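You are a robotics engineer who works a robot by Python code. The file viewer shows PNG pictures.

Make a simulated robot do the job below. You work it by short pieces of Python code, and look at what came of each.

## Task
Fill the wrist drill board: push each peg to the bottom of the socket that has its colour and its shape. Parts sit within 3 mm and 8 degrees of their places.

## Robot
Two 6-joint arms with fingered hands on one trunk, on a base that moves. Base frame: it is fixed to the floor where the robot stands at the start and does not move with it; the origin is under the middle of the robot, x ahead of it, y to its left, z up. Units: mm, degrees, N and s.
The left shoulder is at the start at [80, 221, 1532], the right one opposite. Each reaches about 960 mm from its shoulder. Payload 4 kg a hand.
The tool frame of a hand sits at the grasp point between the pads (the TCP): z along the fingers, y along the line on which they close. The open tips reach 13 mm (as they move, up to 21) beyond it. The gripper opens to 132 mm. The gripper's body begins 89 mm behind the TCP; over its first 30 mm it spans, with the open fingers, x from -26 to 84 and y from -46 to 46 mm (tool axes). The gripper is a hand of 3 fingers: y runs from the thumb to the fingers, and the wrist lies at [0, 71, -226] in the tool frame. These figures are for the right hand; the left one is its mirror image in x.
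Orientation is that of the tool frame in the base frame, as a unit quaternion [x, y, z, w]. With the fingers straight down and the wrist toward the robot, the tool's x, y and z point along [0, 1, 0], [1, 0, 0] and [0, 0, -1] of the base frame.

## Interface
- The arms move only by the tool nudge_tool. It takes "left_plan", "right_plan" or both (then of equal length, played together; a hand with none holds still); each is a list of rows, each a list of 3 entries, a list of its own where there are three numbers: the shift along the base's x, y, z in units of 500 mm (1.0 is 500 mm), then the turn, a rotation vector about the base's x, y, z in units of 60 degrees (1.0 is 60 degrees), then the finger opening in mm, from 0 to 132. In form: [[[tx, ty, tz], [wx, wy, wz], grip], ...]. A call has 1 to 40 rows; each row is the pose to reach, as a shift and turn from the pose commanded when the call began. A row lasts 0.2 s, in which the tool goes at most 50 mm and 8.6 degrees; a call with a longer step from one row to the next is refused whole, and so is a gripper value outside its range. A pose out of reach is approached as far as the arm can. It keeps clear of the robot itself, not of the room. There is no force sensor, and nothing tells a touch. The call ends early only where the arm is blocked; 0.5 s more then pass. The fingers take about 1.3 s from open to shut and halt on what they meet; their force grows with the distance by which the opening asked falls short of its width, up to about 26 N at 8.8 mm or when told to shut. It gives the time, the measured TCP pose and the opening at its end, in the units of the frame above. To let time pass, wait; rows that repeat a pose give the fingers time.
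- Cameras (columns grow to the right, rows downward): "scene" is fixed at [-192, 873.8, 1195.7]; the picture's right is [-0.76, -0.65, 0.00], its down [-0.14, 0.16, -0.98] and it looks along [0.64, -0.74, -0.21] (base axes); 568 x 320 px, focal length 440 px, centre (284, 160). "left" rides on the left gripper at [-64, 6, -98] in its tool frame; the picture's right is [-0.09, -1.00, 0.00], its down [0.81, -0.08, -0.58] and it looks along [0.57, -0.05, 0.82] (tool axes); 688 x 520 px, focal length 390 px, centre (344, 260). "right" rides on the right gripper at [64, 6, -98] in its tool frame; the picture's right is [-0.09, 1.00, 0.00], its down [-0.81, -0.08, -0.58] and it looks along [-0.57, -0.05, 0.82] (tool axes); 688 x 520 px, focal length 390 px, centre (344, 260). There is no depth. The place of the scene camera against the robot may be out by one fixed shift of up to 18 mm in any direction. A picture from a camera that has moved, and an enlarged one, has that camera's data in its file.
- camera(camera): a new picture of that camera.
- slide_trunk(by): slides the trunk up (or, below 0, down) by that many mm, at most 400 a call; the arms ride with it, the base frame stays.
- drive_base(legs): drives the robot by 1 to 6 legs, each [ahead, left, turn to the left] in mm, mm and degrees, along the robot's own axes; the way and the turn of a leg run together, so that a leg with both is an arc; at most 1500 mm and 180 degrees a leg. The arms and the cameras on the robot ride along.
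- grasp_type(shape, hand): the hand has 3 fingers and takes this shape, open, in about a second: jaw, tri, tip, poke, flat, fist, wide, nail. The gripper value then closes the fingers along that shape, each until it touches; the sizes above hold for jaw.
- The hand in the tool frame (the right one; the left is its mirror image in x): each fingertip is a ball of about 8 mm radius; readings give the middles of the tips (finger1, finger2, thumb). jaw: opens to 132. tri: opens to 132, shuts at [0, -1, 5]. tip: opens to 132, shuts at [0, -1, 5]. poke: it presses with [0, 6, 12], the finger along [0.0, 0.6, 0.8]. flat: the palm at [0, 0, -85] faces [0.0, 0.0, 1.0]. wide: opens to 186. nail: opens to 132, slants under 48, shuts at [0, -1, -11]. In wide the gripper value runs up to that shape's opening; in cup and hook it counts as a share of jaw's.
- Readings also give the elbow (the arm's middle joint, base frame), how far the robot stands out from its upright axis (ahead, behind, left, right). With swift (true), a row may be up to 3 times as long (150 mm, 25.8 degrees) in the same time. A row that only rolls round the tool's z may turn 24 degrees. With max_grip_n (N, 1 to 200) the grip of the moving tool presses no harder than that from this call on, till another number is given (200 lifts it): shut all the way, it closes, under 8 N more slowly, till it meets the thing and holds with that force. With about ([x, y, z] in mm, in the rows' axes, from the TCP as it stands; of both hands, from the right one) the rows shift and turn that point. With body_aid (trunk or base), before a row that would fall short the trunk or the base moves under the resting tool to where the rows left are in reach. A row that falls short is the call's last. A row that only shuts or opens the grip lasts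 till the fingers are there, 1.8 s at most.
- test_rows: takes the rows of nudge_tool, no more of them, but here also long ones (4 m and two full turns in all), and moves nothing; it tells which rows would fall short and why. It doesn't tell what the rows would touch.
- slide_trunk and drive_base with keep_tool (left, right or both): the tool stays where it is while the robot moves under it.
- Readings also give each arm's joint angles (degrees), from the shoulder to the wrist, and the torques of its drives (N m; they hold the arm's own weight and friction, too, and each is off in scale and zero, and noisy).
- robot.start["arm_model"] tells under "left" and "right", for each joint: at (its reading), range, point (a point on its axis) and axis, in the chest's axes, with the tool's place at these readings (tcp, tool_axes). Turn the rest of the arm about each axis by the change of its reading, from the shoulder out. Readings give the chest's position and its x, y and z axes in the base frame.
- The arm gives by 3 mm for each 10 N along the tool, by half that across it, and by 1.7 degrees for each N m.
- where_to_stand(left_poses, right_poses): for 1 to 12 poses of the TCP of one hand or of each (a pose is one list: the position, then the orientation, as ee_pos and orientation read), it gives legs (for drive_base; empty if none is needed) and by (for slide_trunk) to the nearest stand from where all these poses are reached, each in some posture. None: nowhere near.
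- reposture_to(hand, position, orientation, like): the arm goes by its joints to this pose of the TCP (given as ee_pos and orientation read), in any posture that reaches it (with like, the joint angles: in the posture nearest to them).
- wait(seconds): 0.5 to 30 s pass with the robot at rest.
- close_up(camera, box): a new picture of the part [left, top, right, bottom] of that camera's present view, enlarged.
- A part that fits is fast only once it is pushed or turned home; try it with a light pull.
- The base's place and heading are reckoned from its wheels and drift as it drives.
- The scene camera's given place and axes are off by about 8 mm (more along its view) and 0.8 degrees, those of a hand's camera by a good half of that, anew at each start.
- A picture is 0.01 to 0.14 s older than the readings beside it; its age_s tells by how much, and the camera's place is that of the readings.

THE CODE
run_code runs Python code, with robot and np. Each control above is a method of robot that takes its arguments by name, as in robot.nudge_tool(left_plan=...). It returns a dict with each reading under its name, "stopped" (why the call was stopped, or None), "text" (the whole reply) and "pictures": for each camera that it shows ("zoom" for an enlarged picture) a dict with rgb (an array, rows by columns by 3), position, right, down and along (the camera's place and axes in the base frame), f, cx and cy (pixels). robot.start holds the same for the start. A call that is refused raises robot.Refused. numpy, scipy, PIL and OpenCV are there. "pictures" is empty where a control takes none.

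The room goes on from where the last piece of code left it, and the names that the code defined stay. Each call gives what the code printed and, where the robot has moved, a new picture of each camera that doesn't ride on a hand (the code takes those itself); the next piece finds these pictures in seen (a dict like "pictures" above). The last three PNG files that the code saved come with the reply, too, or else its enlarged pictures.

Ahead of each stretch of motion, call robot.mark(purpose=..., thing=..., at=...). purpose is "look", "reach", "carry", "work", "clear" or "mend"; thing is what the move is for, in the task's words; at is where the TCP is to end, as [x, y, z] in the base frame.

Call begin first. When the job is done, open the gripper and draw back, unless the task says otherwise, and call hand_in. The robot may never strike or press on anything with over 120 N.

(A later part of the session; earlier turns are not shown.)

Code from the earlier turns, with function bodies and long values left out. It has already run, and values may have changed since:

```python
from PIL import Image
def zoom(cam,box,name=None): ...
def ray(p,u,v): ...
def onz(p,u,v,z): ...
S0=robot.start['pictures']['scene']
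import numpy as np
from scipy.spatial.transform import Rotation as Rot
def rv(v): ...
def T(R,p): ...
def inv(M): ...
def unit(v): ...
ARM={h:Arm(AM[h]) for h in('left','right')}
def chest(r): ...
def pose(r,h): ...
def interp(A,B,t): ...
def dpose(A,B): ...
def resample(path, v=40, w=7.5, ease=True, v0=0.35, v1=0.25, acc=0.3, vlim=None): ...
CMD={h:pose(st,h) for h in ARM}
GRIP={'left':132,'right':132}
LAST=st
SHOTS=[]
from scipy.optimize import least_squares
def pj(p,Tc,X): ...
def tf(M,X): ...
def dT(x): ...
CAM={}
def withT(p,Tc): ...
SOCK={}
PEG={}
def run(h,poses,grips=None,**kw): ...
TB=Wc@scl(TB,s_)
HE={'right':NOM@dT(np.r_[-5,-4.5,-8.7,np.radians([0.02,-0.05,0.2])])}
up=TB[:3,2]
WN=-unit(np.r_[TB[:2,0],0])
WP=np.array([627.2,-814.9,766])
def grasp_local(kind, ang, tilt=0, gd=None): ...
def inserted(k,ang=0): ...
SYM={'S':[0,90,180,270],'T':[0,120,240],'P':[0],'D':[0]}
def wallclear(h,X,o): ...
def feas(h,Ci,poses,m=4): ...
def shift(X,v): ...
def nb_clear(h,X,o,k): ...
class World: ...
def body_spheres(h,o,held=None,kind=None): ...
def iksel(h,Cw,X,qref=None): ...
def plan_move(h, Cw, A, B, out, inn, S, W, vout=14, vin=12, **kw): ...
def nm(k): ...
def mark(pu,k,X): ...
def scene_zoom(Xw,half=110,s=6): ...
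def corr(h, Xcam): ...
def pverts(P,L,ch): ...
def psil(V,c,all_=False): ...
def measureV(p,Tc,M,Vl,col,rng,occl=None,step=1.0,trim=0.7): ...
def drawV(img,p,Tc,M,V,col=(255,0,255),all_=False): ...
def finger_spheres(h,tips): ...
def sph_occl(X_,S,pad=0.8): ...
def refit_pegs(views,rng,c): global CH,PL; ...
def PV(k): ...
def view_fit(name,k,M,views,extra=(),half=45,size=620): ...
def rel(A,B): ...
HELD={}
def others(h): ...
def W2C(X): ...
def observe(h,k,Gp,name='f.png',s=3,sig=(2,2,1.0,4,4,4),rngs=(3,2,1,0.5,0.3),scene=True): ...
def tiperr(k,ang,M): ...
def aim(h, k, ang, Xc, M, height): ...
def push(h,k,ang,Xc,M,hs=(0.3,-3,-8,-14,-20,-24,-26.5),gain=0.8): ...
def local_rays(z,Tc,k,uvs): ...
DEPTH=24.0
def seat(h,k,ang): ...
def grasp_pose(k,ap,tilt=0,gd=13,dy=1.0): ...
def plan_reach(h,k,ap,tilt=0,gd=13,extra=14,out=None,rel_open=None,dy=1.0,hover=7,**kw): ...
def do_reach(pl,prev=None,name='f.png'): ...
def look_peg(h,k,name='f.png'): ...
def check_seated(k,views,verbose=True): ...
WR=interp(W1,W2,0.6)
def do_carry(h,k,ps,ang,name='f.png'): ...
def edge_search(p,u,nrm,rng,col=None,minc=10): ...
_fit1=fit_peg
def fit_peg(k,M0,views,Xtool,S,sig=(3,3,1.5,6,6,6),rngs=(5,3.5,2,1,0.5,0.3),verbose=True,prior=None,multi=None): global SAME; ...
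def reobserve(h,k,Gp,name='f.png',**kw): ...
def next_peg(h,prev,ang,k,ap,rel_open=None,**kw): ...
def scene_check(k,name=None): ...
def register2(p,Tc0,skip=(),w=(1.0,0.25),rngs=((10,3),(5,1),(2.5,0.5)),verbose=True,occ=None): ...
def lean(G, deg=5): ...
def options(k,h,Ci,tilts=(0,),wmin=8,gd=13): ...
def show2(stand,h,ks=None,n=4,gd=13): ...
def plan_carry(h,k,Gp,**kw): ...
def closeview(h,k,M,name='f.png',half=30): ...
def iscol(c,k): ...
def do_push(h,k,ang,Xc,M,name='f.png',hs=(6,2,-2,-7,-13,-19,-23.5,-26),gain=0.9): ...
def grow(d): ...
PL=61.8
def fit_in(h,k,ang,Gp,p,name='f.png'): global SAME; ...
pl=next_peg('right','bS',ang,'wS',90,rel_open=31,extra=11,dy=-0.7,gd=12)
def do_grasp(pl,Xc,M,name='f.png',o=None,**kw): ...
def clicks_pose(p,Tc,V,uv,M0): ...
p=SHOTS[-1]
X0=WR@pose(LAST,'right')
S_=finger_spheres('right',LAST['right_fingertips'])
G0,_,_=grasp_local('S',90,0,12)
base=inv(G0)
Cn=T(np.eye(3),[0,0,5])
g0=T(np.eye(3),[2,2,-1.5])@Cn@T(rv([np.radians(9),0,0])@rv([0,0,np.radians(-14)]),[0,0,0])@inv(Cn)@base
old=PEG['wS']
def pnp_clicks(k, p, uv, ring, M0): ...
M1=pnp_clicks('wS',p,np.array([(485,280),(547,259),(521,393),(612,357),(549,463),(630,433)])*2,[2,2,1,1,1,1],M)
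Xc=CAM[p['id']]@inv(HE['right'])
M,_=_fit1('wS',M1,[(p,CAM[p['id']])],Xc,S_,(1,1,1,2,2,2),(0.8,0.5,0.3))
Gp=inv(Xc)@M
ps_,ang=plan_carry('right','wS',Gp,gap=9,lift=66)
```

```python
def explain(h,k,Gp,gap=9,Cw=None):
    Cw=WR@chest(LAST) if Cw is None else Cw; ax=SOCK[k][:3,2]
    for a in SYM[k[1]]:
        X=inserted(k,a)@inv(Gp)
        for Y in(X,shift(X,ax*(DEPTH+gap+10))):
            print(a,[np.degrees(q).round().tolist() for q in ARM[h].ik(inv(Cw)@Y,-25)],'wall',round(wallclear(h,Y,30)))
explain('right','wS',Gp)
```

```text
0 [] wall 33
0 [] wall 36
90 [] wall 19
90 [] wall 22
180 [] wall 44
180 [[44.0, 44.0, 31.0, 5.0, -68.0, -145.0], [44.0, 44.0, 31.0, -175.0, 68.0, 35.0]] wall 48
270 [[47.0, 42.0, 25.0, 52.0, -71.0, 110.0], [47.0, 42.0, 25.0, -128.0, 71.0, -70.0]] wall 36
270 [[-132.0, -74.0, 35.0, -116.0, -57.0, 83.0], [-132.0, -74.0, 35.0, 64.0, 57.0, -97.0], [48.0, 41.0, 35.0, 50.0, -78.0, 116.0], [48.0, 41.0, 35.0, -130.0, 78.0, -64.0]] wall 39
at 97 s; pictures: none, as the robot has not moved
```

```python
Cn_=WR@chest(LAST); X=inserted('wS',180)@inv(Gp); X=shift(X,-SOCK['wS'][:3,2]*2)
for dz in(-10,-15,-20,-25,-30,-40):
    q=iksel('right',shift(Cn_,[0,0,dz]),X); print(dz,None if q is None else np.degrees(q).round())
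for dz in(-25,-35):
    show2((0,0,dz),'right'); show2((0,0,dz),'left')
```

```text
-10 [  43.   45.   25.    5.  -63. -144.]
-15 [  43.   43.   29.    5.  -65. -144.]
-20 [  43.   42.   31.    5.  -66. -144.]
-25 [  43.   42.   34.    5.  -68. -143.]
-30 [  43.   41.   36.    5.  -69. -143.]
-40 [  43.   40.   40.    5.  -72. -143.]
STAND (0, 0, -25) right
  gD 1  | t0 0>0 m17 w22 q7 -99>151  
  wS 2  | t0 90>180 m15 w59 q7 -89>-154 {'yP': 2.8}  | t0 180>90 m14 w39 q7 154>-154  
  wT 3  | t-25 240>0 m15 w2 q7 -22>93   | rev t-25 300>120 m17 w-2 q7 -81>0   | rev t-25 300>0 m8 w-2 q7 -81>69  
  gP 1  | rev t0 180>0 m24 w99 q7 66>120  
  wD 1  | t0 0>0 m5 w258 q7 58>-164  
  gS 4  | t0 90>180 m18 w293 q7 92>91 {'rD': -10.5}  | t0 0>90 m10 w338 q7 -138>-76   | t0 90>0 m10 w293 q7 92>-76 {'rD': -10.5}  | t0 0>270 m18 w338 q7 -138>91  
  rD 1  | rev t0 180>0 m30 w328 q7 -93>135  
  gT 5  | t0 240>0 m4 w331 q7 -166>-3 {'wP': 1.6}  | rev t0 180>120 m12 w330 q7 -89>-37   | rev t0 300>240 m21 w294 q7 98>20 {'rD': -10.5}  | rev t0 180>0 m21 w330 q7 -89>20  
STAND (0, 0, -25) left
  bP 1  | rev t0 180>0 m22 w23 q7 138>123  
  gD 1  | t0 0>0 m7 w22 q7 162>-89  
  yP 1  | rev t0 180>0 m16 w32 q7 -138>18 {'rS': -1.4} 
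  rP 2  | rev t0 180>0 m26 w10 q7 -89>10 {'wS': 2.4}  | rev t10 180>0 m23 w16 q7 -87>22 {'rS': 3.8, 'wS': -0.6} 
  wT 3  | rev t25 60>120 m32 w8 q7 -46>-37   | rev t25 60>240 m13 w8 q7 -46>44   | rev t25 60>0 m32 w8 q7 -46>104  
  gS 6  | t0 0>180 m20 w338 q7 -86>-121   | t0 180>270 m6 w262 q7 69>91   | t0 270>180 m11 w311 q7 158>91 {'rD': -4.3}  | t0 0>90 m20 w338 q7 -86>91  
  gT 12  | t0 120>120 m26 w294 q7 128>126 {'rD': -2.7}  | t0 240>120 m17 w331 q7 -83>-50 {'wP': 1.6}  | t0 120>0 m18 w294 q7 128>31 {'rD': -2.7}  | t0 240>240 m18 w331 q7 -83>31 {'wP': 1.6} 
STAND (0, 0, -35) right
  gD 1  | t0 0>0 m18 w22 q7 -101>150  
  wS 4  | t0 180>180 m14 w39 q7 155>99   | t0 90>180 m15 w59 q7 -91>-153 {'yP': 2.8}  | t0 90>270 m22 w59 q7 -91>99 {'yP': 2.8}  | t0 180>90 m14 w39 q7 155>-153  
  wT 3  | t-25 240>0 m13 w2 q7 -24>94   | rev t-25 300>120 m16 w-2 q7 -83>-1   | rev t-25 300>0 m6 w-2 q7 -83>69  
  gP 1  | rev t0 180>0 m22 w99 q7 69>122  
  wD 1  | t0 0>0 m4 w258 q7 59>-164  
  gS 4  | t0 90>180 m17 w293 q7 93>92 {'rD': -10.5}  | t0 0>90 m9 w338 q7 -139>-77   | t0 90>0 m9 w293 q7 93>-77 {'rD': -10.5}  | t0 0>270 m17 w338 q7 -139>92  
  rD 1  | rev t0 180>0 m28 w328 q7 -94>137  
  gT 4  | rev t0 180>120 m12 w330 q7 -90>-39   | rev t0 300>240 m20 w294 q7 99>19 {'rD': -10.5}  | rev t0 180>0 m20 w330 q7 -90>19   | rev t0 300>0 m12 w294 q7 99>-39 {'rD': -10.5} 
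STAND (0, 0, -35) left
  bP 1  | rev t0 180>0 m22 w23 q7 139>122  
  gD 1  | t0 0>0 m6 w22 q7 163>-89  
  yP 1  | rev t0 180>0 m15 w32 q7 -139>19 {'rS': -1.4} 
  rP 2  | rev t0 180>0 m24 w10 q7 -91>10 {'wS': 2.4}  | rev t10 180>0 m22 w16 q7 -89>22 {'rS': 3.8, 'wS': -0.6} 
  wT 3  | rev t25 60>120 m37 w8 q7 -49>-40   | rev t25 60>240 m11 w8 q7 -49>42   | rev t25 60>0 m37 w8 q7 -49>105  
  gS 6  | t0 0>180 m19 w338 q7 -87>-123   | t0 180>270 m4 w262 q7 70>94   | t0 270>180 m10 w311 q7 159>94 {'rD': -4.3}  | t0 0>90 m19 w338 q7 -87>94  
  gT 12  | t0 120>120 m26 w294 q7 129>125 {'rD': -2.7}  | t0 240>120 m17 w331 q7 -84>-53 {'wP': 1.6}  | t0 120>0 m17 w294 q7 129>30 {'rD': -2.7}  | t0 240>240 m17 w331 q7 -84>30 {'wP': 1.6}
at 97 s; pictures: none, as the robot has not moved
```

```python
def torows(cmd,poses,grips):
    rows=[]; prev=np.zeros(3)
    for X,g in zip(poses,grips):
        w=np.degrees(Rot.from_matrix(X[:3,:3]@cmd[:3,:3].T).as_rotvec()); n=np.linalg.norm(w)
        if n>1e-6:
            w2=w*(n-360)/n
            if np.linalg.norm(w2-prev)<np.linalg.norm(w-prev): w=w2
        prev=w; rows.append([[float(a) for a in (X[:3,3]-cmd[:3,3])/500],[float(a) for a in w/60],float(g)])
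    return rows
def maxstep(h,ps):
    R=torows(CMD[h],ps,[0]*len(ps)); w=np.array([[0,0,0]]+[r[1] for r in R])*60; t=np.array([[0,0,0]]+[r[0] for r in R])*500
    return np.linalg.norm(np.diff(t,axis=0),axis=1).max().round(1),np.linalg.norm(np.diff(w,axis=0),axis=1).max().round(1),np.linalg.norm(w,axis=1).max().round()
def test(h,ps,grip=None):
    r=robot.test_rows(**{h+'_plan':torows(CMD[h],ps,[GRIP[h] if grip is None else grip]*len(ps))}); return r['text'].split('\n')[0]+' steps %s %s turn %s'%maxstep(h,ps)
def plan_carry(h,k,Gp,lift=66,gap=9,angs=None,lift_dir=None,dz=0,mmin=3,**kw):
    Cw=WR@chest(LAST); A=WR@CMD[h]; ax=SOCK[k][:3,2]; qa=iksel(h,Cw,A); best=None
    S=body_spheres(h,18,Gp,k[1]); W=World(skip=(k,),other=[(tf(WR,a),tf(WR,b),r) for a,b,r in others(h)])
    for a in (SYM[k[1]] if angs is None else angs):
        X=inserted(k,a)@inv(Gp); B=shift(X,ax*(DEPTH+gap)); f=feas(h,inv(shift(Cw,[0,0,dz])),[X,B,shift(B,ax*10)],mmin)
        wc=min(wallclear(h,X,30),wallclear(h,B,30))
        if f is None or wc<5: continue
        cost=np.degrees(abs(f[0][5]-qa[5]))-4*min(f[1],15); print('  option',a,'q',np.degrees(f[0]).round(),'margin',round(f[1]),'wall',round(wc))
        if best is None or cost<best[0]: best=(cost,a,B,X)
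    if best is None: explain(h,k,Gp); return None,None
    _,a,B,X=best; B=shift(B,[0,0,-dz])
    path,vl,ix,info=plan_move(h,Cw,A,B,(up if lift_dir is None else unit(lift_dir))*lift,-ax*10,S,W,vout=18,vin=14,**kw)
    ps,us=resample([W2C(x) for x in path],44,8,vlim=vl); ps[-1]=W2C(B)
    print('ang',a,'rows',len(ps),test(h,ps) if len(ps)<=40 else test(h,ps[1::2]),'near at bottom',{j:float(d) for j,d in nb_clear(h,X,LAST[h+'_opening']+15,k).items()})
    return ps,a
def trunk(by):
    global LAST
    r=robot.slide_trunk(by=by); LAST=r
    for h in CMD: CMD[h]=shift(CMD[h],[0,0,by])
    print(r['clock'],r['stopped'],r['chest position'],[(pose(r,h)[:3,3]-CMD[h][:3,3]).round(1) for h in CMD]); return r
ps_,ang=plan_carry('right','wS',Gp,gap=11,dz=-20,angs=[180])
print([x[:3,3].round().tolist() for x in ps_])
```

```text
option 180 q [  43.   42.   32.    5.  -67. -144.] margin 27 wall 44
{'near': 21, 'near_mid': 21, 'wall': 20, 'far': 33, 'col': 208, 'lim': 27, 'q6': -74, 'len': 570, 'zmax': 969, 'cost': 553}
ang 180 rows 22 every row is in reach steps 42.4 5.2 turn 46.0 near at bottom {}
[[550.0, -15.0, 858.0], [550.0, -15.0, 871.0], [550.0, -15.0, 889.0], [550.0, -15.0, 906.0], [552.0, -21.0, 923.0], [561.0, -45.0, 931.0], [571.0, -78.0, 939.0], [580.0, -118.0, 948.0], [585.0, -160.0, 956.0], [586.0, -202.0, 958.0], [585.0, -245.0, 958.0], [584.0, -287.0, 957.0], [584.0, -330.0, 957.0], [581.0, -372.0, 958.0], [576.0, -414.0, 960.0], [568.0, -456.0, 961.0], [560.0, -493.0, 963.0], [552.0, -522.0, 965.0], [544.0, -544.0, 968.0], [536.0, -559.0, 969.0], [534.0, -560.0, 963.0], [535.0, -557.0, 959.0]]
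at 97 s; pictures: scene
```

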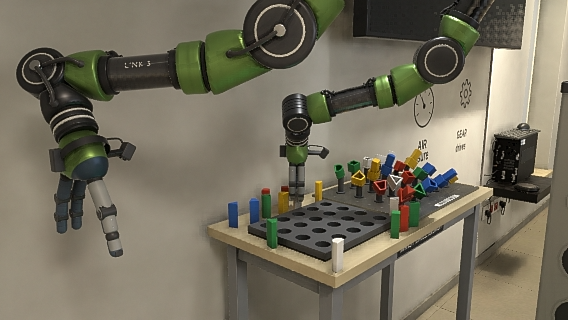

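```python
z=zoom('scene',[345,10,405,44],'s.png'); zz=withT(z,CAM['s'])
s0=withT(S0,CAM['s']); d=ray(s0,330+55/2.387,88/2.387); Pw=s0['position']+d*((WP-s0['position'])@WN)/(d@WN); print(Pw)
print(onz(s0,330+92/2.387,89/2.387,Pw[2]))
d=ray(s0,330+92/2.387,89/2.387); print(s0['position']+d*((Pw-s0['position'])@TB[:3,1])/(d@TB[:3,1]))
ps_,ang=plan_carry('right','wS',Gp,gap=11,dz=-20,angs=[180],wmarg=34)
```

```text
[ 640.98875497 -409.90592743 1283.1687934 ]
[ 615.36056448 -464.77948876 1283.1687934 ]
[ 581.11385844 -407.86949408 1278.78558742]
  option 180 q [  43.   42.   32.    5.  -67. -144.] margin 27 wall 44
{'near': 21, 'near_mid': 21, 'wall': 38, 'far': 33, 'col': 194, 'lim': 27, 'q6': -74, 'len': 569, 'zmax': 970, 'cost': 579}
ang 180 rows 22 every row is in reach steps 42.4 6.9 turn 46.0 near at bottom {}
at 97 s; pictures: scene, s.png
```

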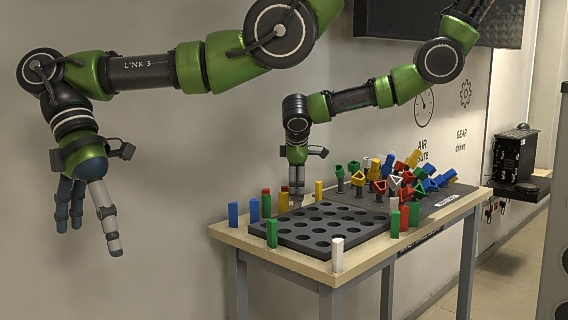

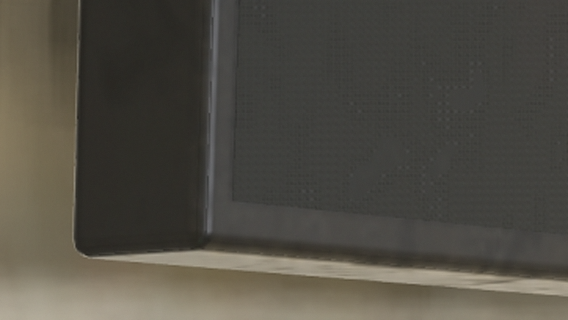

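```python
src=open('lib6.py').read().replace('np.array([555,-3000,1285]),np.array([700,-430,2500])','np.array([550,-3000,1272]),np.array([700,-360,2500])').replace('wmarg=20','wmarg=32'); open('lib6.py','w').write(src); exec(src)
ps_,ang=plan_carry('right','wS',Gp,gap=11,dz=-20,angs=[180])
```

```text
option 180 q [  43.   42.   32.    5.  -67. -144.] margin 27 wall 44
{'near': 20, 'near_mid': 21, 'wall': 32, 'far': 22, 'col': 189, 'lim': 27, 'q6': -70, 'len': 572, 'zmax': 976, 'cost': 788}
ang 180 rows 22 every row is in reach steps 42.6 4.8 turn 49.0 near at bottom {}
at 97 s; pictures: scene
```

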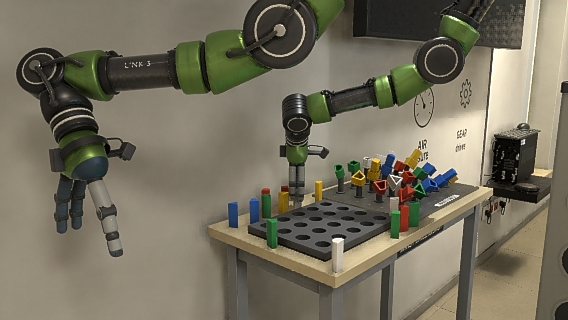

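```python
mark('carry','wS',shift(ps_[-1],[0,0,-20])); r=run('right',ps_); print(r['right_fingertips']); trunk(-20)
Xc,M=observe('right','wS',HELD['right'][1]); x=tiperr('wS',ang,M); p6=closeview('right','wS',M,'g.png',half=36)
```

```text
t 102.6 err [ 1.4 -0.1  1. ] [ 0.09  0.29 -0.19] open 11.9 q [43.9, 40.7, 0.0, 40.4, 4.9, -74.0, -144.1] chest [3.9, -0.4, 1532.0]
[[12.5, 16.0, 5.6], [-11.5, 8.4, 2.6], [-0.2, -11.3, 3.5]]
103.8 None [3.5, -0.2, 1513.3] [array([-1.1, -0.5, -0.6]), array([1.1, 1.2, 0.6])]
reg 28 dots 11 n 880 med 0.42 shift [-0.3  -0.36 -1.46] [-0.09 -0.19 -0.1 ] sd [0.04 0.05 0.06]
starts [(np.int64(234), 0.0), (np.int64(233), 0.0), (np.int64(233), 0.0), (np.int64(231), 0.0), (np.int64(227), 0.0), (np.int64(199), 0.7), (np.int64(198), 0.8)]
peg fit n [169, 141] inl 232 med [0.035, 0.131] sd [0.02 0.07 0.05] [0.08 0.05 0.15]
tool-cmd xyz [-0.36  0.43 -0.78] rot [-0.03  0.01  0.35] | slip xyz [ 0.86 -0.49 -0.38] rot [-1.36  4.31  2.88]
tip in socket frame [-2.64 -1.14 11.57] rot [-1.41  4.34  2.54]
at 104 s; pictures: scene, f.png
```

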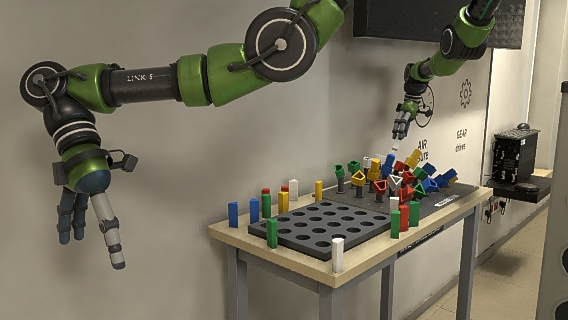

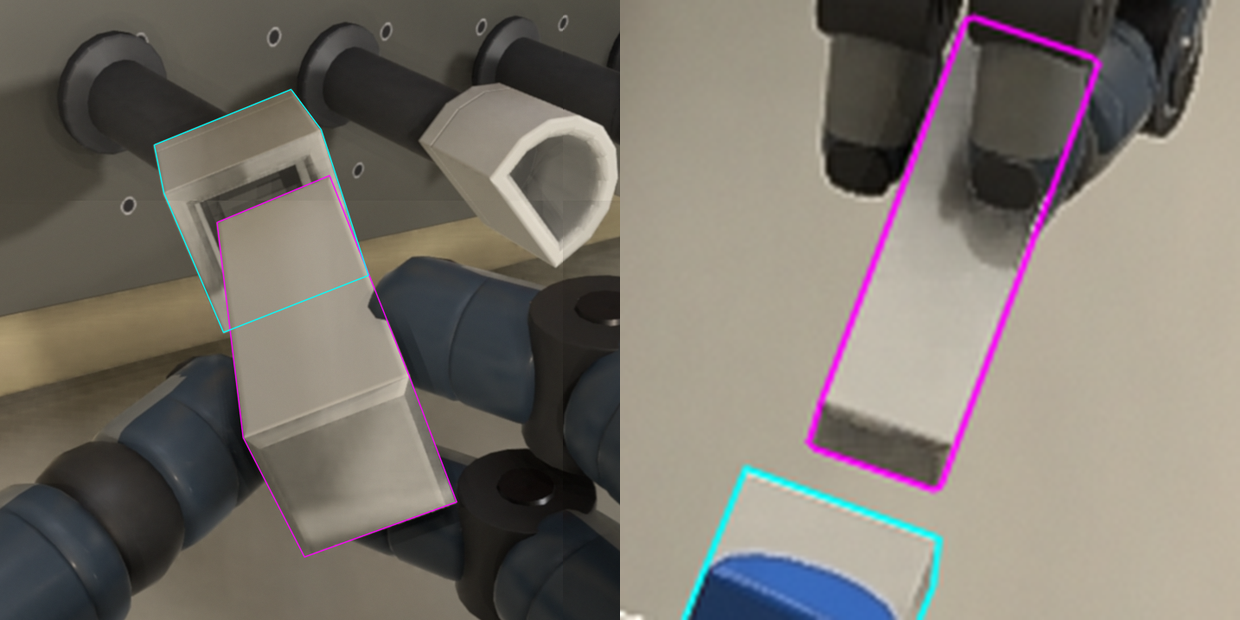

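```python
def do_align(h,k,ang,Xc,M,height=4,name='f.png'):
    Gp=inv(Xc)@M; Y=aim(h,k,ang,Xc,M,height); mark('carry',k,Y); n=max(3,int(np.ceil(dpose(CMD[h],Y)[1]/3)))
    r=run(h,[interp(CMD[h],Y,t) for t in np.linspace(0,1,n+1)[1:]]); print(r[h+'_fingertips'])
    Xc,M=observe(h,k,Gp,name); HELD[h]=(k,inv(Xc)@M); return Xc,M,tiperr(k,ang,M)
Xc,M,x=do_align('right','wS',ang,Xc,M)
```

```text
t 105.1 err [0.4 1.7 1.4] [0.19 0.14 0.08] open 12.0 q [43.4, 35.2, 0.0, 49.6, 3.1, -74.3, -139.5] chest [3.6, -0.0, 1513.3]
[[12.0, 16.2, 5.0], [-11.5, 8.4, 2.6], [-0.2, -11.3, 3.5]]
reg 29 dots 8 n 667 med 0.39 shift [ 0.33  0.   -0.16] [-0.11 -0.08 -0.08] sd [0.04 0.06 0.06]
starts [(np.int64(257), 0.0), (np.int64(256), 0.0), (np.int64(189), 0.1), (np.int64(167), 0.3), (np.int64(158), 2.0), (np.int64(157), 0.9), (np.int64(155), 0.9)]
peg fit n [193, 101] inl 260 med [0.029, 0.083] sd [0.02 0.08 0.08] [0.09 0.04 0.14]
tool-cmd xyz [-0.89  2.25 -0.43] rot [-0.09  0.02  0.01] | slip xyz [ 0.09 -0.2   0.27] rot [-0.11  0.28  0.15]
tip in socket frame [-1.84  0.74  4.07] rot [-0.04  0.35  0.48]
at 105 s; pictures: scene, f.png
```

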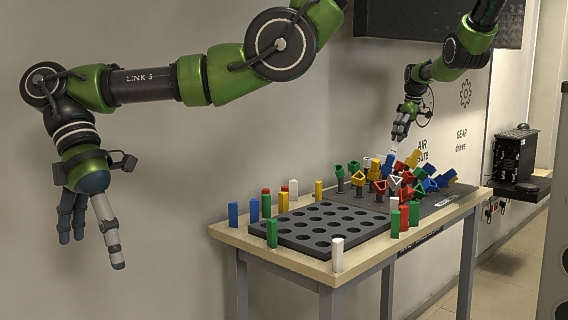

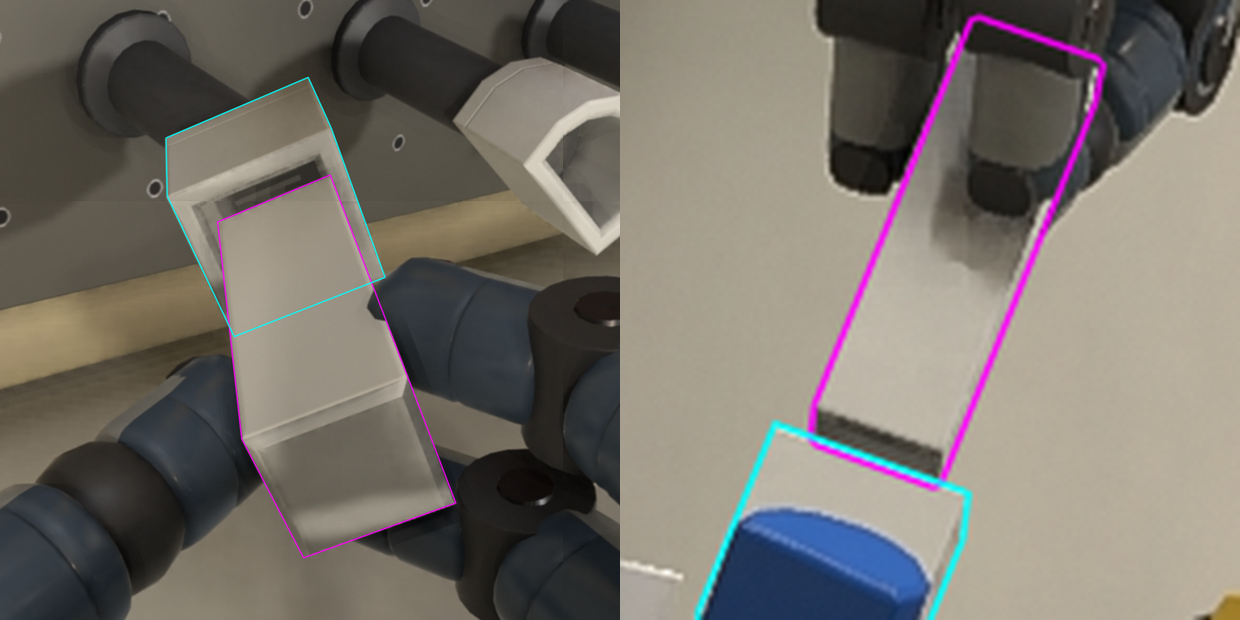

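```python
Xc,M,x=do_push('right','wS',ang,Xc,M,hs=(2,-1,-5,-11,-18,-23.5,-26),gain=0.6)
```

```text
t 106.8 err [ 0.7 -1.3  3.3] [ 0.49  0.01 -0.1 ] open 12.0 q [42.4, 35.2, 0.0, 45.2, 2.9, -69.9, -138.2] chest [3.6, -0.0, 1513.4]
[[12.0, 16.2, 5.0], [-11.9, 8.0, 3.4], [-0.2, -11.3, 3.5]]
reg 30 dots 6 n 510 med 0.35 shift [ 0.61 -0.53  0.18] [-0.01 -0.23 -0.08] sd [0.03 0.05 0.06]
if it did not slip: tip in socket frame [  0.73  -0.13 -23.66] rot [0.14 0.24 0.  ]
inliers/depth [(91, -23.9), (91, -24.0), (71, -22.8), (61, -24.3), (52, -24.9), (43, -24.2)]
tool-cmd xyz [-0.74  0.79 -2.89] rot [-0.24 -0.11  0.19]
tip in socket frame [  0.06   0.59 -23.87] rot [0.44 1.28 0.51]
at 107 s; pictures: scene, f.png
```

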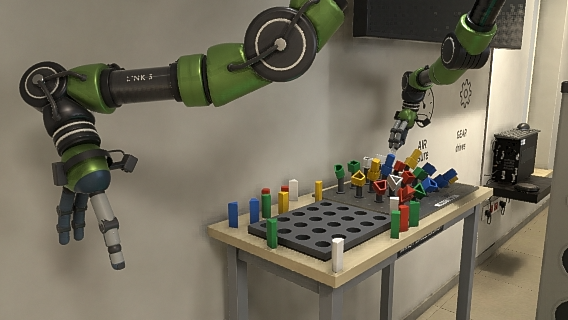

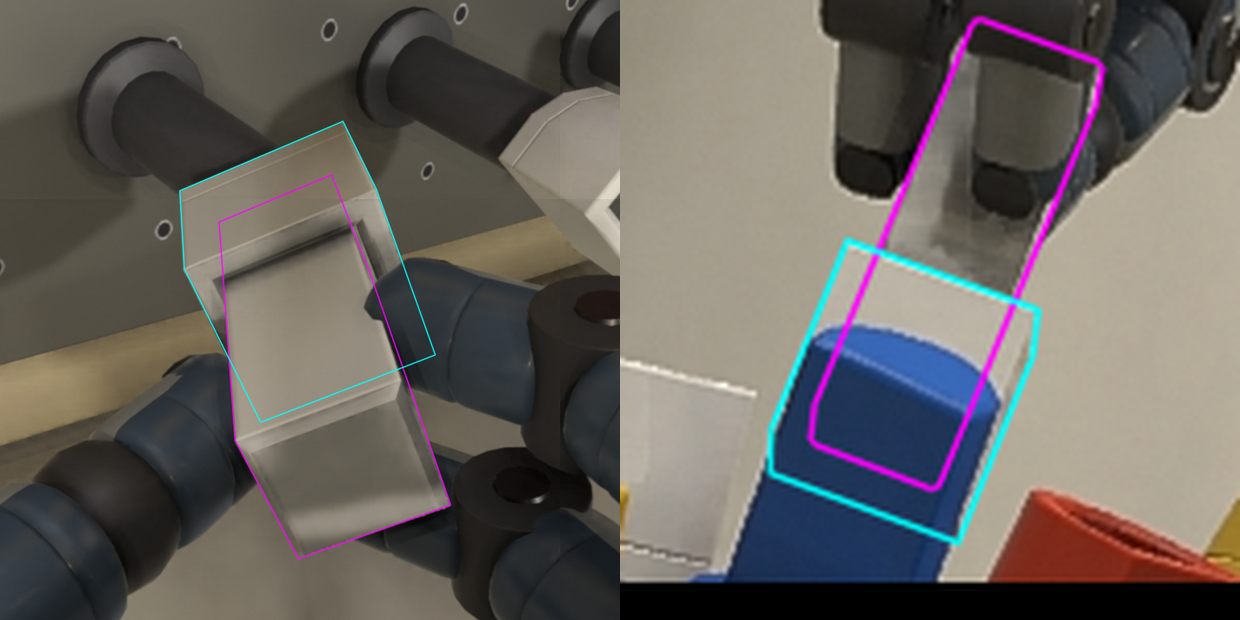

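```python
DX=0.0
_gl=grasp_local
def grasp_local(kind,ang,tilt=0,gd=None):
    G,rev,w=_gl(kind,ang,tilt,gd); return G@T(np.eye(3),[DX,0,0]),rev,w
DX=0.8
pl=next_peg('right','wS',ang,'gS',0,rel_open=31,extra=12,dy=-0.3)
print([x[:3,3].round().tolist() for x in pl['ps']])
```

```text
{'near': -21, 'near_mid': -21, 'wall': 28, 'far': 33, 'col': 96, 'lim': 16, 'q6': -52, 'len': 848, 'zmax': 974, 'cost': 13731}
rows 29 every row is in reach steps 42.7 7.8 turn 111.0 open 31 nb {} wall 338.1 q [ -56.  -25.  108.  -26.  -49. -138.]
[[538.0, -539.0, 906.0], [537.0, -543.0, 913.0], [536.0, -549.0, 924.0], [537.0, -556.0, 938.0], [553.0, -549.0, 951.0], [570.0, -529.0, 965.0], [583.0, -493.0, 974.0], [586.0, -452.0, 967.0], [583.0, -413.0, 949.0], [577.0, -377.0, 928.0], [568.0, -343.0, 904.0], [558.0, -311.0, 882.0], [550.0, -283.0, 865.0], [545.0, -257.0, 855.0], [545.0, -232.0, 851.0], [548.0, -207.0, 854.0], [553.0, -180.0, 864.0], [558.0, -151.0, 881.0], [546.0, -128.0, 902.0], [504.0, -134.0, 905.0], [462.0, -138.0, 901.0], [422.0, -125.0, 896.0], [388.0, -100.0, 893.0], [354.0, -74.0, 893.0], [323.0, -51.0, 896.0], [296.0, -36.0, 901.0], [275.0, -26.0, 903.0], [261.0, -20.0, 897.0], [260.0, -20.0, 887.0], [260.0, -20.0, 881.0]]
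at 107 s; pictures: scene
```

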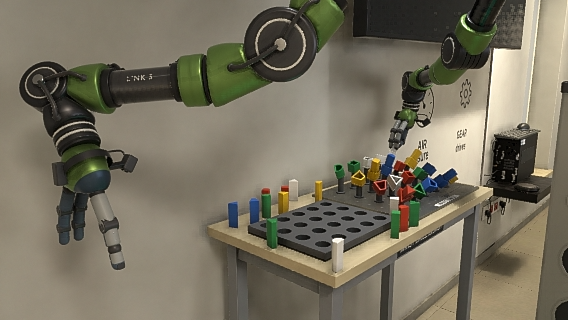

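```python
src=open('lib6.py').read()
src=src.replace("    s=least_squares(lambda x:res(x)[0],x0,jac,max_nfev=40,xtol=1e-4,ftol=1e-3)\n",
"""    pa,pb=tf(Cw,fkv(arm,np.array([qa,qb]))[1]); cands=[]
    for zt in(975,1030,None):
        x1=x0.copy()
        if zt:
            for i in range(nc):
                q=x1[i*6:i*6+6].copy(); g=gre[2+i]; tg=pa+(pb-pa)*g; tg[2]=max(tg[2],zt if 0<i<nc-1 else (zt+tg[2])/2)
                for _ in range(6):
                    Qs=np.vstack([q,q+np.eye(6)[:3]*1e-4]); P=tf(Cw,fkv(arm,Qs)[1]); J=((P[1:]-P[0])/1e-4).T
                    q[:3]+=np.linalg.solve(J.T@J+3000*np.eye(3),J.T@(tg-P[0]))
                x1[i*6:i*6+6]=q
        cands.append(least_squares(lambda x:res(x)[0],x1,jac,max_nfev=40,xtol=1e-4,ftol=1e-3))
    s=min(cands,key=lambda a:a.cost)
""")
src=src.replace("    return [Cw@T(a,b) for a,b in zip(R,p)],Q,info",
"""    lo=[min(e[0],e[1],m)-3 for e,m in zip(ends,(15,22,22,12))]
    if d.min()<lo[0] or wl.min()<lo[1] or f.min()<lo[2] or col.min()<lo[3] or info['lim']<min(3,arm.marg(qa)-1,arm.marg(qb)-1) or d[40:-40].min()<14: raise RuntimeError('unsafe path %s'%info)
    return [Cw@T(a,b) for a,b in zip(R,p)],Q,info""")
open('lib6.py','w').write(src); exec(src)
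pl=next_peg('right','wS',ang,'gS',0,rel_open=31,extra=12,dy=-0.3)
print([x[:3,3].round().tolist() for x in pl['ps']])
```

```text
{'near': 6, 'near_mid': 22, 'wall': 59, 'far': 36, 'col': 39, 'lim': 7, 'q6': -56, 'len': 640, 'zmax': 974, 'cost': 940}
rows 22 every row is in reach steps 43.0 7.8 turn 111.0 open 31 nb {} wall 338.1 q [ -56.  -25.  108.  -26.  -49. -138.]
[[538.0, -539.0, 906.0], [537.0, -543.0, 913.0], [536.0, -549.0, 924.0], [534.0, -557.0, 939.0], [521.0, -556.0, 956.0], [500.0, -537.0, 969.0], [477.0, -505.0, 974.0], [459.0, -466.0, 972.0], [443.0, -427.0, 968.0], [428.0, -387.0, 963.0], [413.0, -347.0, 958.0], [397.0, -307.0, 953.0], [381.0, -268.0, 947.0], [364.0, -229.0, 941.0], [346.0, -191.0, 934.0], [328.0, -154.0, 928.0], [310.0, -119.0, 921.0], [293.0, -85.0, 914.0], [280.0, -58.0, 908.0], [269.0, -38.0, 902.0], [261.0, -23.0, 896.0], [260.0, -20.0, 887.0], [260.0, -20.0, 881.0]]
at 107 s; pictures: scene
```

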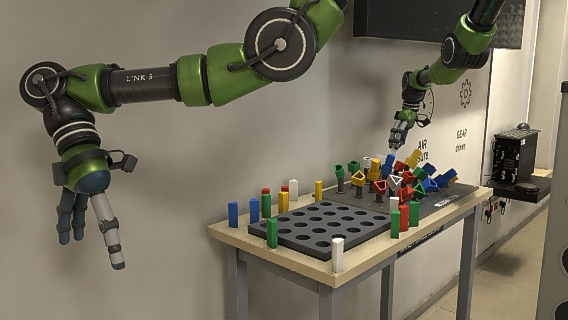

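```python
Xc,M=do_reach(pl,'wS','g.png'); scene_check('wS')
assert np.linalg.norm(M[:3,3]-PEG['gS'][:3,3])<2.5
Gp=do_grasp(pl,Xc,M); print(Gp.round(2))
ps_,ang=plan_carry('right','gS',Gp)
```

```text
t 108.1 err [1.6 1.  2.5] [ 0.28  0.03 -0.22] open 30.3 q [42.3, 35.2, 0.0, 45.0, 2.8, -69.7, -138.0] chest [3.7, -0.0, 1513.3]
t 113.8 err [0.9 2.2 2.4] [-0.15  0.14 -0.37] open 30.3 q [-56.2, -26.4, 0.0, 114.3, -24.2, -55.0, -140.5] chest [1.2, 0.3, 1512.0]
reg 31 dots 0 n 176 med 0.27 shift [ 0.44 -0.65 -0.21] [0.3  0.08 0.  ] sd [0.15 0.17 0.11]
peg fit n [230] inl 224 med [0.016] sd [0.08 0.02 0.12] [0.04 0.06 0.14]
tool-cmd xyz [-0.44 -1.04 -1.86] rot [-0.29  0.36  0.32] | peg moved xyz [ 0.09  0.05 -0.19] rot [ 0.07 -0.15  0.8 ]
seated wS inl 4 top offset [-0.04  0.69 -0.16] [-0.5 -0.   1.4]
t 116.5 err [2.9 0.3 1.9] [-0.15 -0.09 -0.09] open 13.5 q [-55.3, -26.1, 0.0, 108.0, -24.5, -48.0, -139.8] chest [1.3, 0.3, 1512.0]
[[12.1, 5.8, 2.4], [-11.5, 16.9, 4.8], [0.4, -11.0, 1.5]]
reg 32 dots 0 n 37 med 0.28 shift [ 1.59 -0.28  0.66] [-0.03  0.22 -0.09] sd [0.33 0.38 0.18]
starts [(np.int64(240), 0.0), (np.int64(240), 0.0), (np.int64(240), 0.0), (np.int64(239), 0.0), (np.int64(239), 0.0), (np.int64(60), 2.6), (np.int64(57), 3.2)]
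peg fit n [87, 175] inl 241 med [0.036, 0.047] sd [0.06 0.04 0.04] [0.06 0.07 0.17]
tool-cmd xyz [ 0.64 -0.66 -1.22] rot [-0.11  0.14 -0.12] | slip xyz [2.98 5.17 2.78] rot [-10.51   2.06 -13.57]
[[-9.700e-01 -2.300e-01 -6.000e-02 -4.810e+00]
 [-2.400e-01  9.600e-01  1.800e-01  7.770e+00]
 [ 1.000e-02  1.800e-01 -9.800e-01 -1.546e+01]
 [ 0.000e+00  0.000e+00  0.000e+00  1.000e+00]]
  option 90 q [ -3.   7.  86. -45. -87. -89.] margin 22 wall 73
  option 270 q [  2.  13.  81.  14. -96.  85.] margin 13 wall 10
{'near': 5, 'near_mid': 22, 'wall': 77, 'far': 139, 'col': 87, 'lim': 22, 'q6': -57, 'len': 385, 'zmax': 963, 'cost': 583}
ang 90 rows 21 every row is in reach steps 27.5 7.9 turn 111.0 near at bottom {}
at 117 s; pictures: scene, g.png, f.png
```

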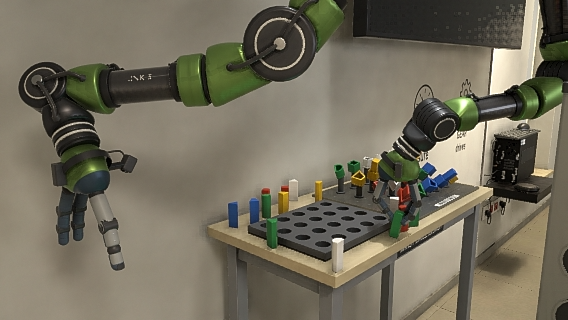

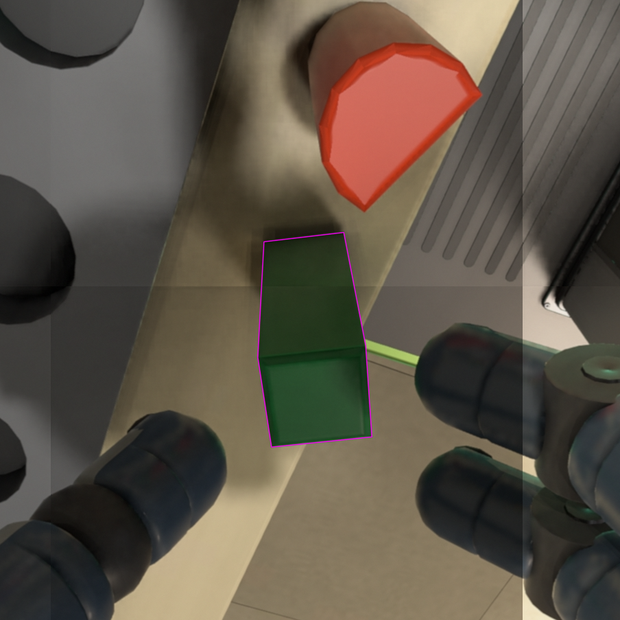

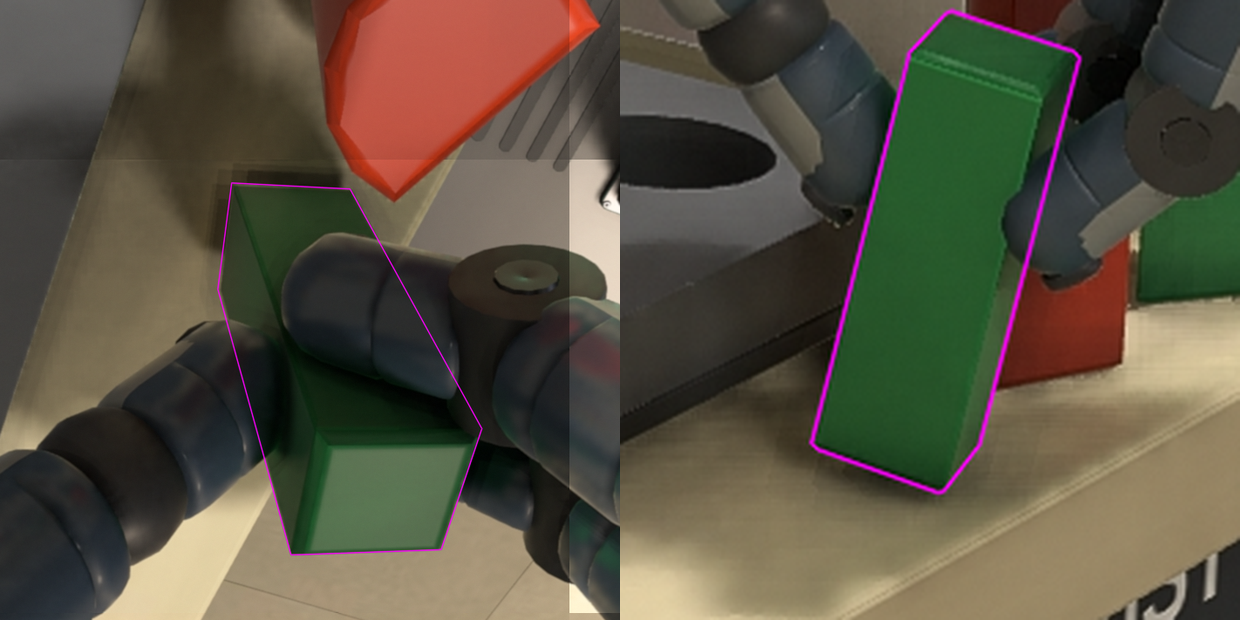

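```python
DX=0.0
Xc,M,x=do_carry('right','gS',ps_,ang)
```

```text
t 121.3 err [1.3 0.7 0.2] [-0.05 -0.04  0.17] open 11.9 q [-4.5, 6.6, 0.0, 92.9, -45.4, -91.4, -92.5] chest [3.8, 1.0, 1511.9]
[[11.4, 5.6, 2.7], [-12.1, 15.7, 5.1], [0.7, -11.2, 2.3]]
reg 33 dots 6 n 501 med 0.32 shift [-0.05  0.05  0.33] [-0.11 -0.18  0.12] sd [0.05 0.06 0.03]
starts [(np.int64(171), 0.0), (np.int64(171), 0.0), (np.int64(171), 0.0), (np.int64(170), 0.0), (np.int64(169), 0.0), (np.int64(169), 0.0), (np.int64(168), 0.0)]
peg fit n [99, 106] inl 168 med [0.017, 0.104] sd [0.08 0.05 0.06] [0.06 0.08 0.25]
tool-cmd xyz [-1.75  0.13  0.01] rot [ 0.12 -0.15  0.03] | slip xyz [ 0.13 -0.71 -0.09] rot [ 3.58 -1.92 -1.77]
tip in socket frame [3.45 2.46 9.14] rot [ 3.5  -2.09 -1.83]
at 121 s; pictures: scene, f.png
```

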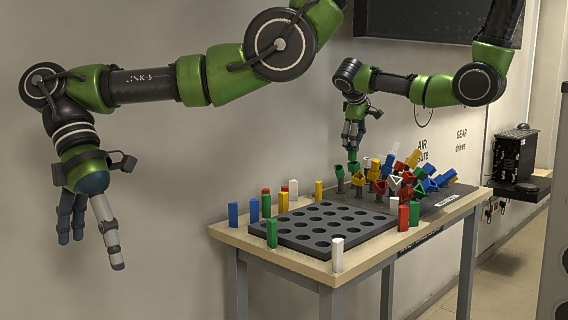

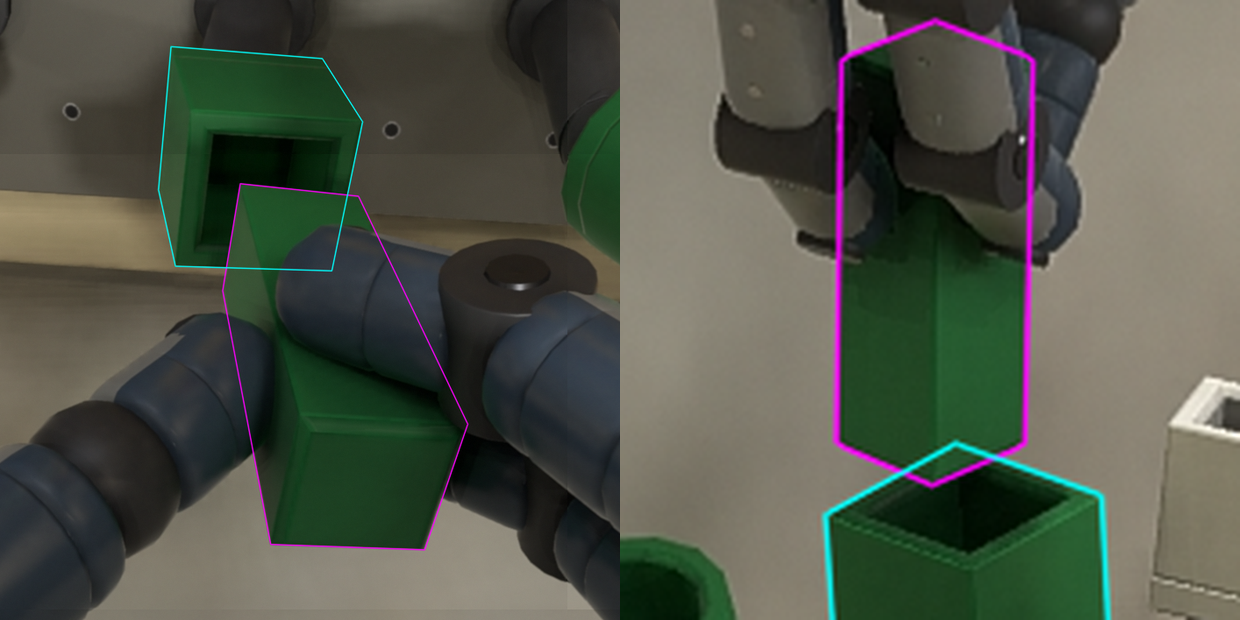

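```python
def do_align(h,k,ang,Xc,M,height=3,name='f.png'):
    Gp=inv(Xc)@M; z0=tf(inv(SOCK[k])@M,[0,0,-PL])[2]; Y1=aim(h,k,ang,Xc,M,max(height,z0-1.5)); Y=aim(h,k,ang,Xc,M,height); mark('carry',k,Y); n=max(2,int(np.ceil(dpose(CMD[h],Y)[1]/4)))
    r=run(h,[interp(CMD[h],Y1,t) for t in np.linspace(0,1,n+1)[1:]]+[Y]); print(r[h+'_fingertips'])
    Xc,M=observe(h,k,Gp,name); HELD[h]=(k,inv(Xc)@M); return Xc,M,tiperr(k,ang,M)
Xc,M,x=do_align('right','gS',ang,Xc,M,name='g.png')
assert np.hypot(*x[:2])<2 and np.degrees(np.linalg.norm(x[3:]))<2
Xc,M,x=do_push('right','gS',ang,Xc,M,hs=(1,-2,-7,-13,-19,-23.5,-26),gain=0.7)
```

```text
t 122.3 err [1.5 0.3 1.7] [-0.11 -0.15 -0.07] open 12.1 q [-5.9, 7.9, 0.0, 89.9, -48.5, -92.6, -93.6] chest [3.9, 1.1, 1511.9]
[[11.4, 5.6, 2.7], [-12.1, 15.7, 5.1], [0.7, -11.2, 2.3]]
reg 34 dots 7 n 529 med 0.32 shift [ 0.53 -0.58 -0.6 ] [ 0.04 -0.07 -0.03] sd [0.05 0.06 0.03]
starts [(np.int64(154), 0.0), (np.int64(153), 0.0), (np.int64(153), 0.0), (np.int64(153), 0.0), (np.int64(153), 0.0), (np.int64(153), 0.0), (np.int64(153), 0.0)]
peg fit n [97, 105] inl 154 med [0.021, 0.133] sd [0.08 0.05 0.07] [0.06 0.08 0.23]
tool-cmd xyz [-0.73  0.36 -1.75] rot [ 0.2  -0.08  0.09] | slip xyz [-0.01 -0.   -0.01] rot [ 0.11 -0.36 -0.23]
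tip in socket frame [-0.79 -0.2   4.65] rot [ 0.02 -0.3  -0.27]
t 124.0 err [1.6 1.1 4.1] [ 0.32  0.08 -0.22] open 11.3 q [-4.7, 8.6, 0.0, 84.5, -48.0, -88.8, -91.1] chest [3.3, 2.2, 1514.0]
[[11.2, 4.3, 4.4], [-12.1, 15.7, 5.1], [0.7, -11.2, 2.3]]
reg 35 dots 6 n 364 med 0.45 shift [ 0.37 -1.19 -0.25] [-0.14 -0.18 -0.09] sd [0.05 0.05 0.03]
if it did not slip: tip in socket frame [  0.03   0.06 -23.98] rot [ 0.29  0.04 -0.23]
inliers/depth [(51, -24.1), (51, -24.2), (49, -24.6), (40, -23.3), (34, -24.0), (30, -23.6)]
tool-cmd xyz [-1.04  0.43 -3.75] rot [-0.11 -0.05  0.25]
tip in socket frame [  0.21   0.1  -24.14] rot [ 0.23  0.11 -0.21]
at 124 s; pictures: scene, g.png, f.png
```

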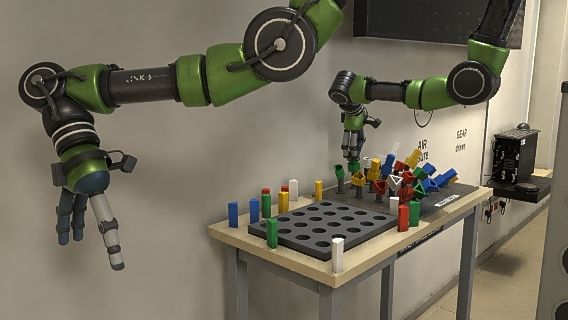

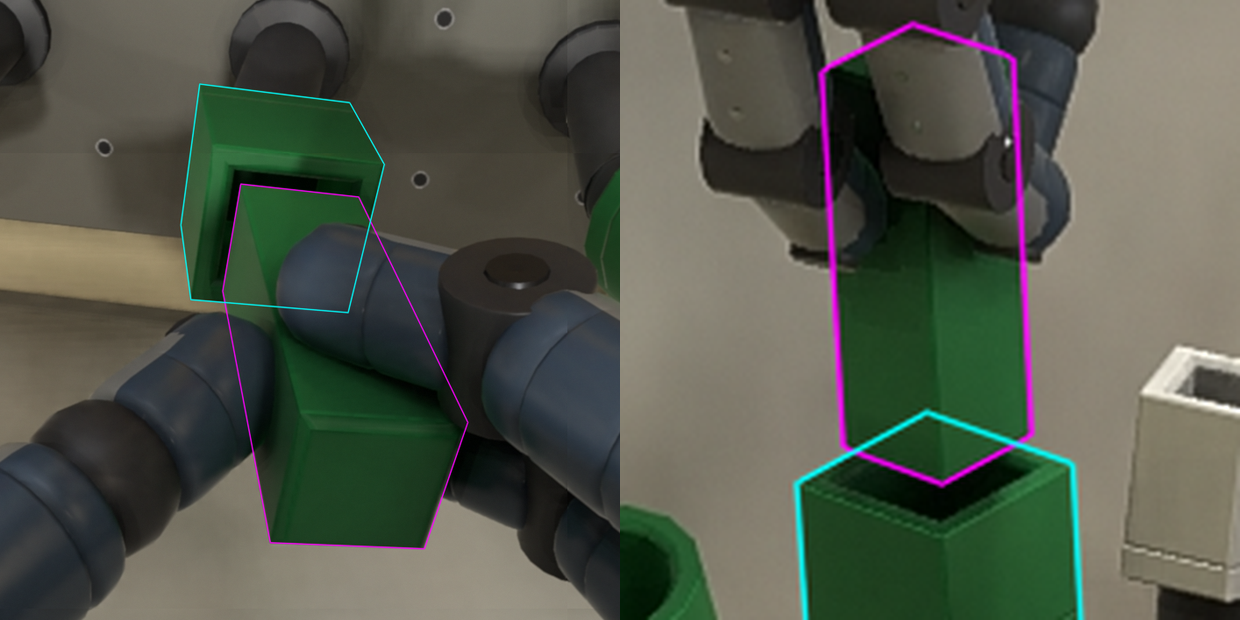

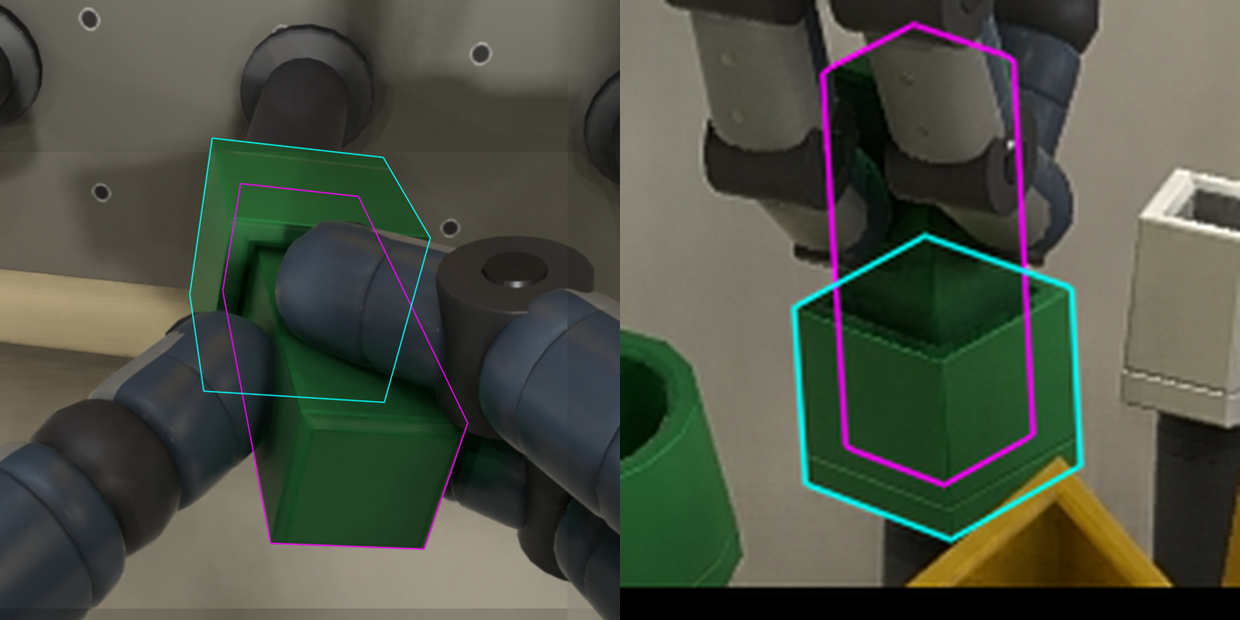

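```python
pl=next_peg('right','gS',ang,'rD',180,rel_open=32,extra=13,dy=0)
Xc,M=do_reach(pl,'gS','g.png'); scene_check('gS')
assert np.linalg.norm(M[:3,3]-PEG['rD'][:3,3])<2.5
Gp=do_grasp(pl,Xc,M); print(Gp.round(2))
ps_,ang=plan_carry('right','rD',Gp)
```

```text
{'near': 6, 'near_mid': 29, 'wall': 66, 'far': 153, 'col': 93, 'lim': 21, 'q6': -83, 'len': 361, 'zmax': 961, 'cost': 273}
rows 16 every row is in reach steps 41.3 7.3 turn 60.0 open 32 nb {} wall 327.4 q [-56. -24. 106. -40. -78. -93.]
t 125.4 err [0.5 1.  1.5] [ 0.09  0.07 -0.11] open 32.4 q [-4.6, 8.6, 0.0, 84.3, -48.0, -88.6, -90.9] chest [3.4, 1.3, 1512.7]
t 129.1 err [3.3 0.8 0.9] [-0.22 -0.01 -0.1 ] open 32.4 q [-56.0, -24.5, 0.0, 112.9, -39.8, -82.7, -96.4] chest [2.5, 1.7, 1513.0]
reg 36 dots 1 n 382 med 0.39 shift [ 0.45 -1.29 -1.  ] [0.01 0.02 0.13] sd [0.07 0.06 0.07]
peg fit n [203] inl 196 med [0.028] sd [0.11 0.02 0.16] [0.03 0.08 0.13]
tool-cmd xyz [-0.49 -1.99 -0.98] rot [0.01 0.19 0.19] | peg moved xyz [-0.52 -0.02 -0.63] rot [-0.05  0.03 -0.13]
seated gS inl 123 top offset [ 0.3  -0.04 -0.27] [-0.1  0.1  0.7]
t 132.0 err [1.6 0.5 2.3] [-0.28 -0.   -0.16] open 14.5 q [-56.8, -23.5, 0.0, 106.5, -40.4, -78.9, -92.3] chest [2.5, 1.7, 1513.0]
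[[11.7, 14.2, 4.9], [-11.5, 13.6, 4.7], [0.0, -12.6, 2.6]]
reg 37 dots 0 n 182 med 0.31 shift [ 0.15 -0.22  0.27] [0.29 0.1  0.23] sd [0.07 0.06 0.12]
starts [(np.int64(248), 0.0), (np.int64(246), 0.0), (np.int64(245), 0.0), (np.int64(243), 0.0), (np.int64(242), 0.2), (np.int64(241), 0.2), (np.int64(192), 2.4)]
peg fit n [135, 142] inl 248 med [0.077, 0.05] sd [0.07 0.03 0.05] [0.04 0.1  0.15]
tool-cmd xyz [-0.57 -0.82 -1.6 ] rot [-0.12  0.53  0.29] | slip xyz [ 0.29 -1.32  1.73] rot [ 5.55  0.1  -0.04]
[[  1.     0.     0.     0.32]
 [  0.    -1.     0.1    2.58]
 [  0.    -0.1   -1.   -14.65]
 [  0.     0.     0.     1.  ]]
  option 0 q [ 46.   0.  90.  46. -62. 137.] margin 32 wall 129
{'near': 3, 'near_mid': 22, 'wall': 145, 'far': 139, 'col': 16, 'lim': 19, 'q6': -68, 'len': 453, 'zmax': 951, 'cost': 5526}
ang 0 rows 51 every row is in reach steps 35.4 123.8 turn 335.0 near at bottom {}
at 132 s; pictures: scene, g.png, f.png
```

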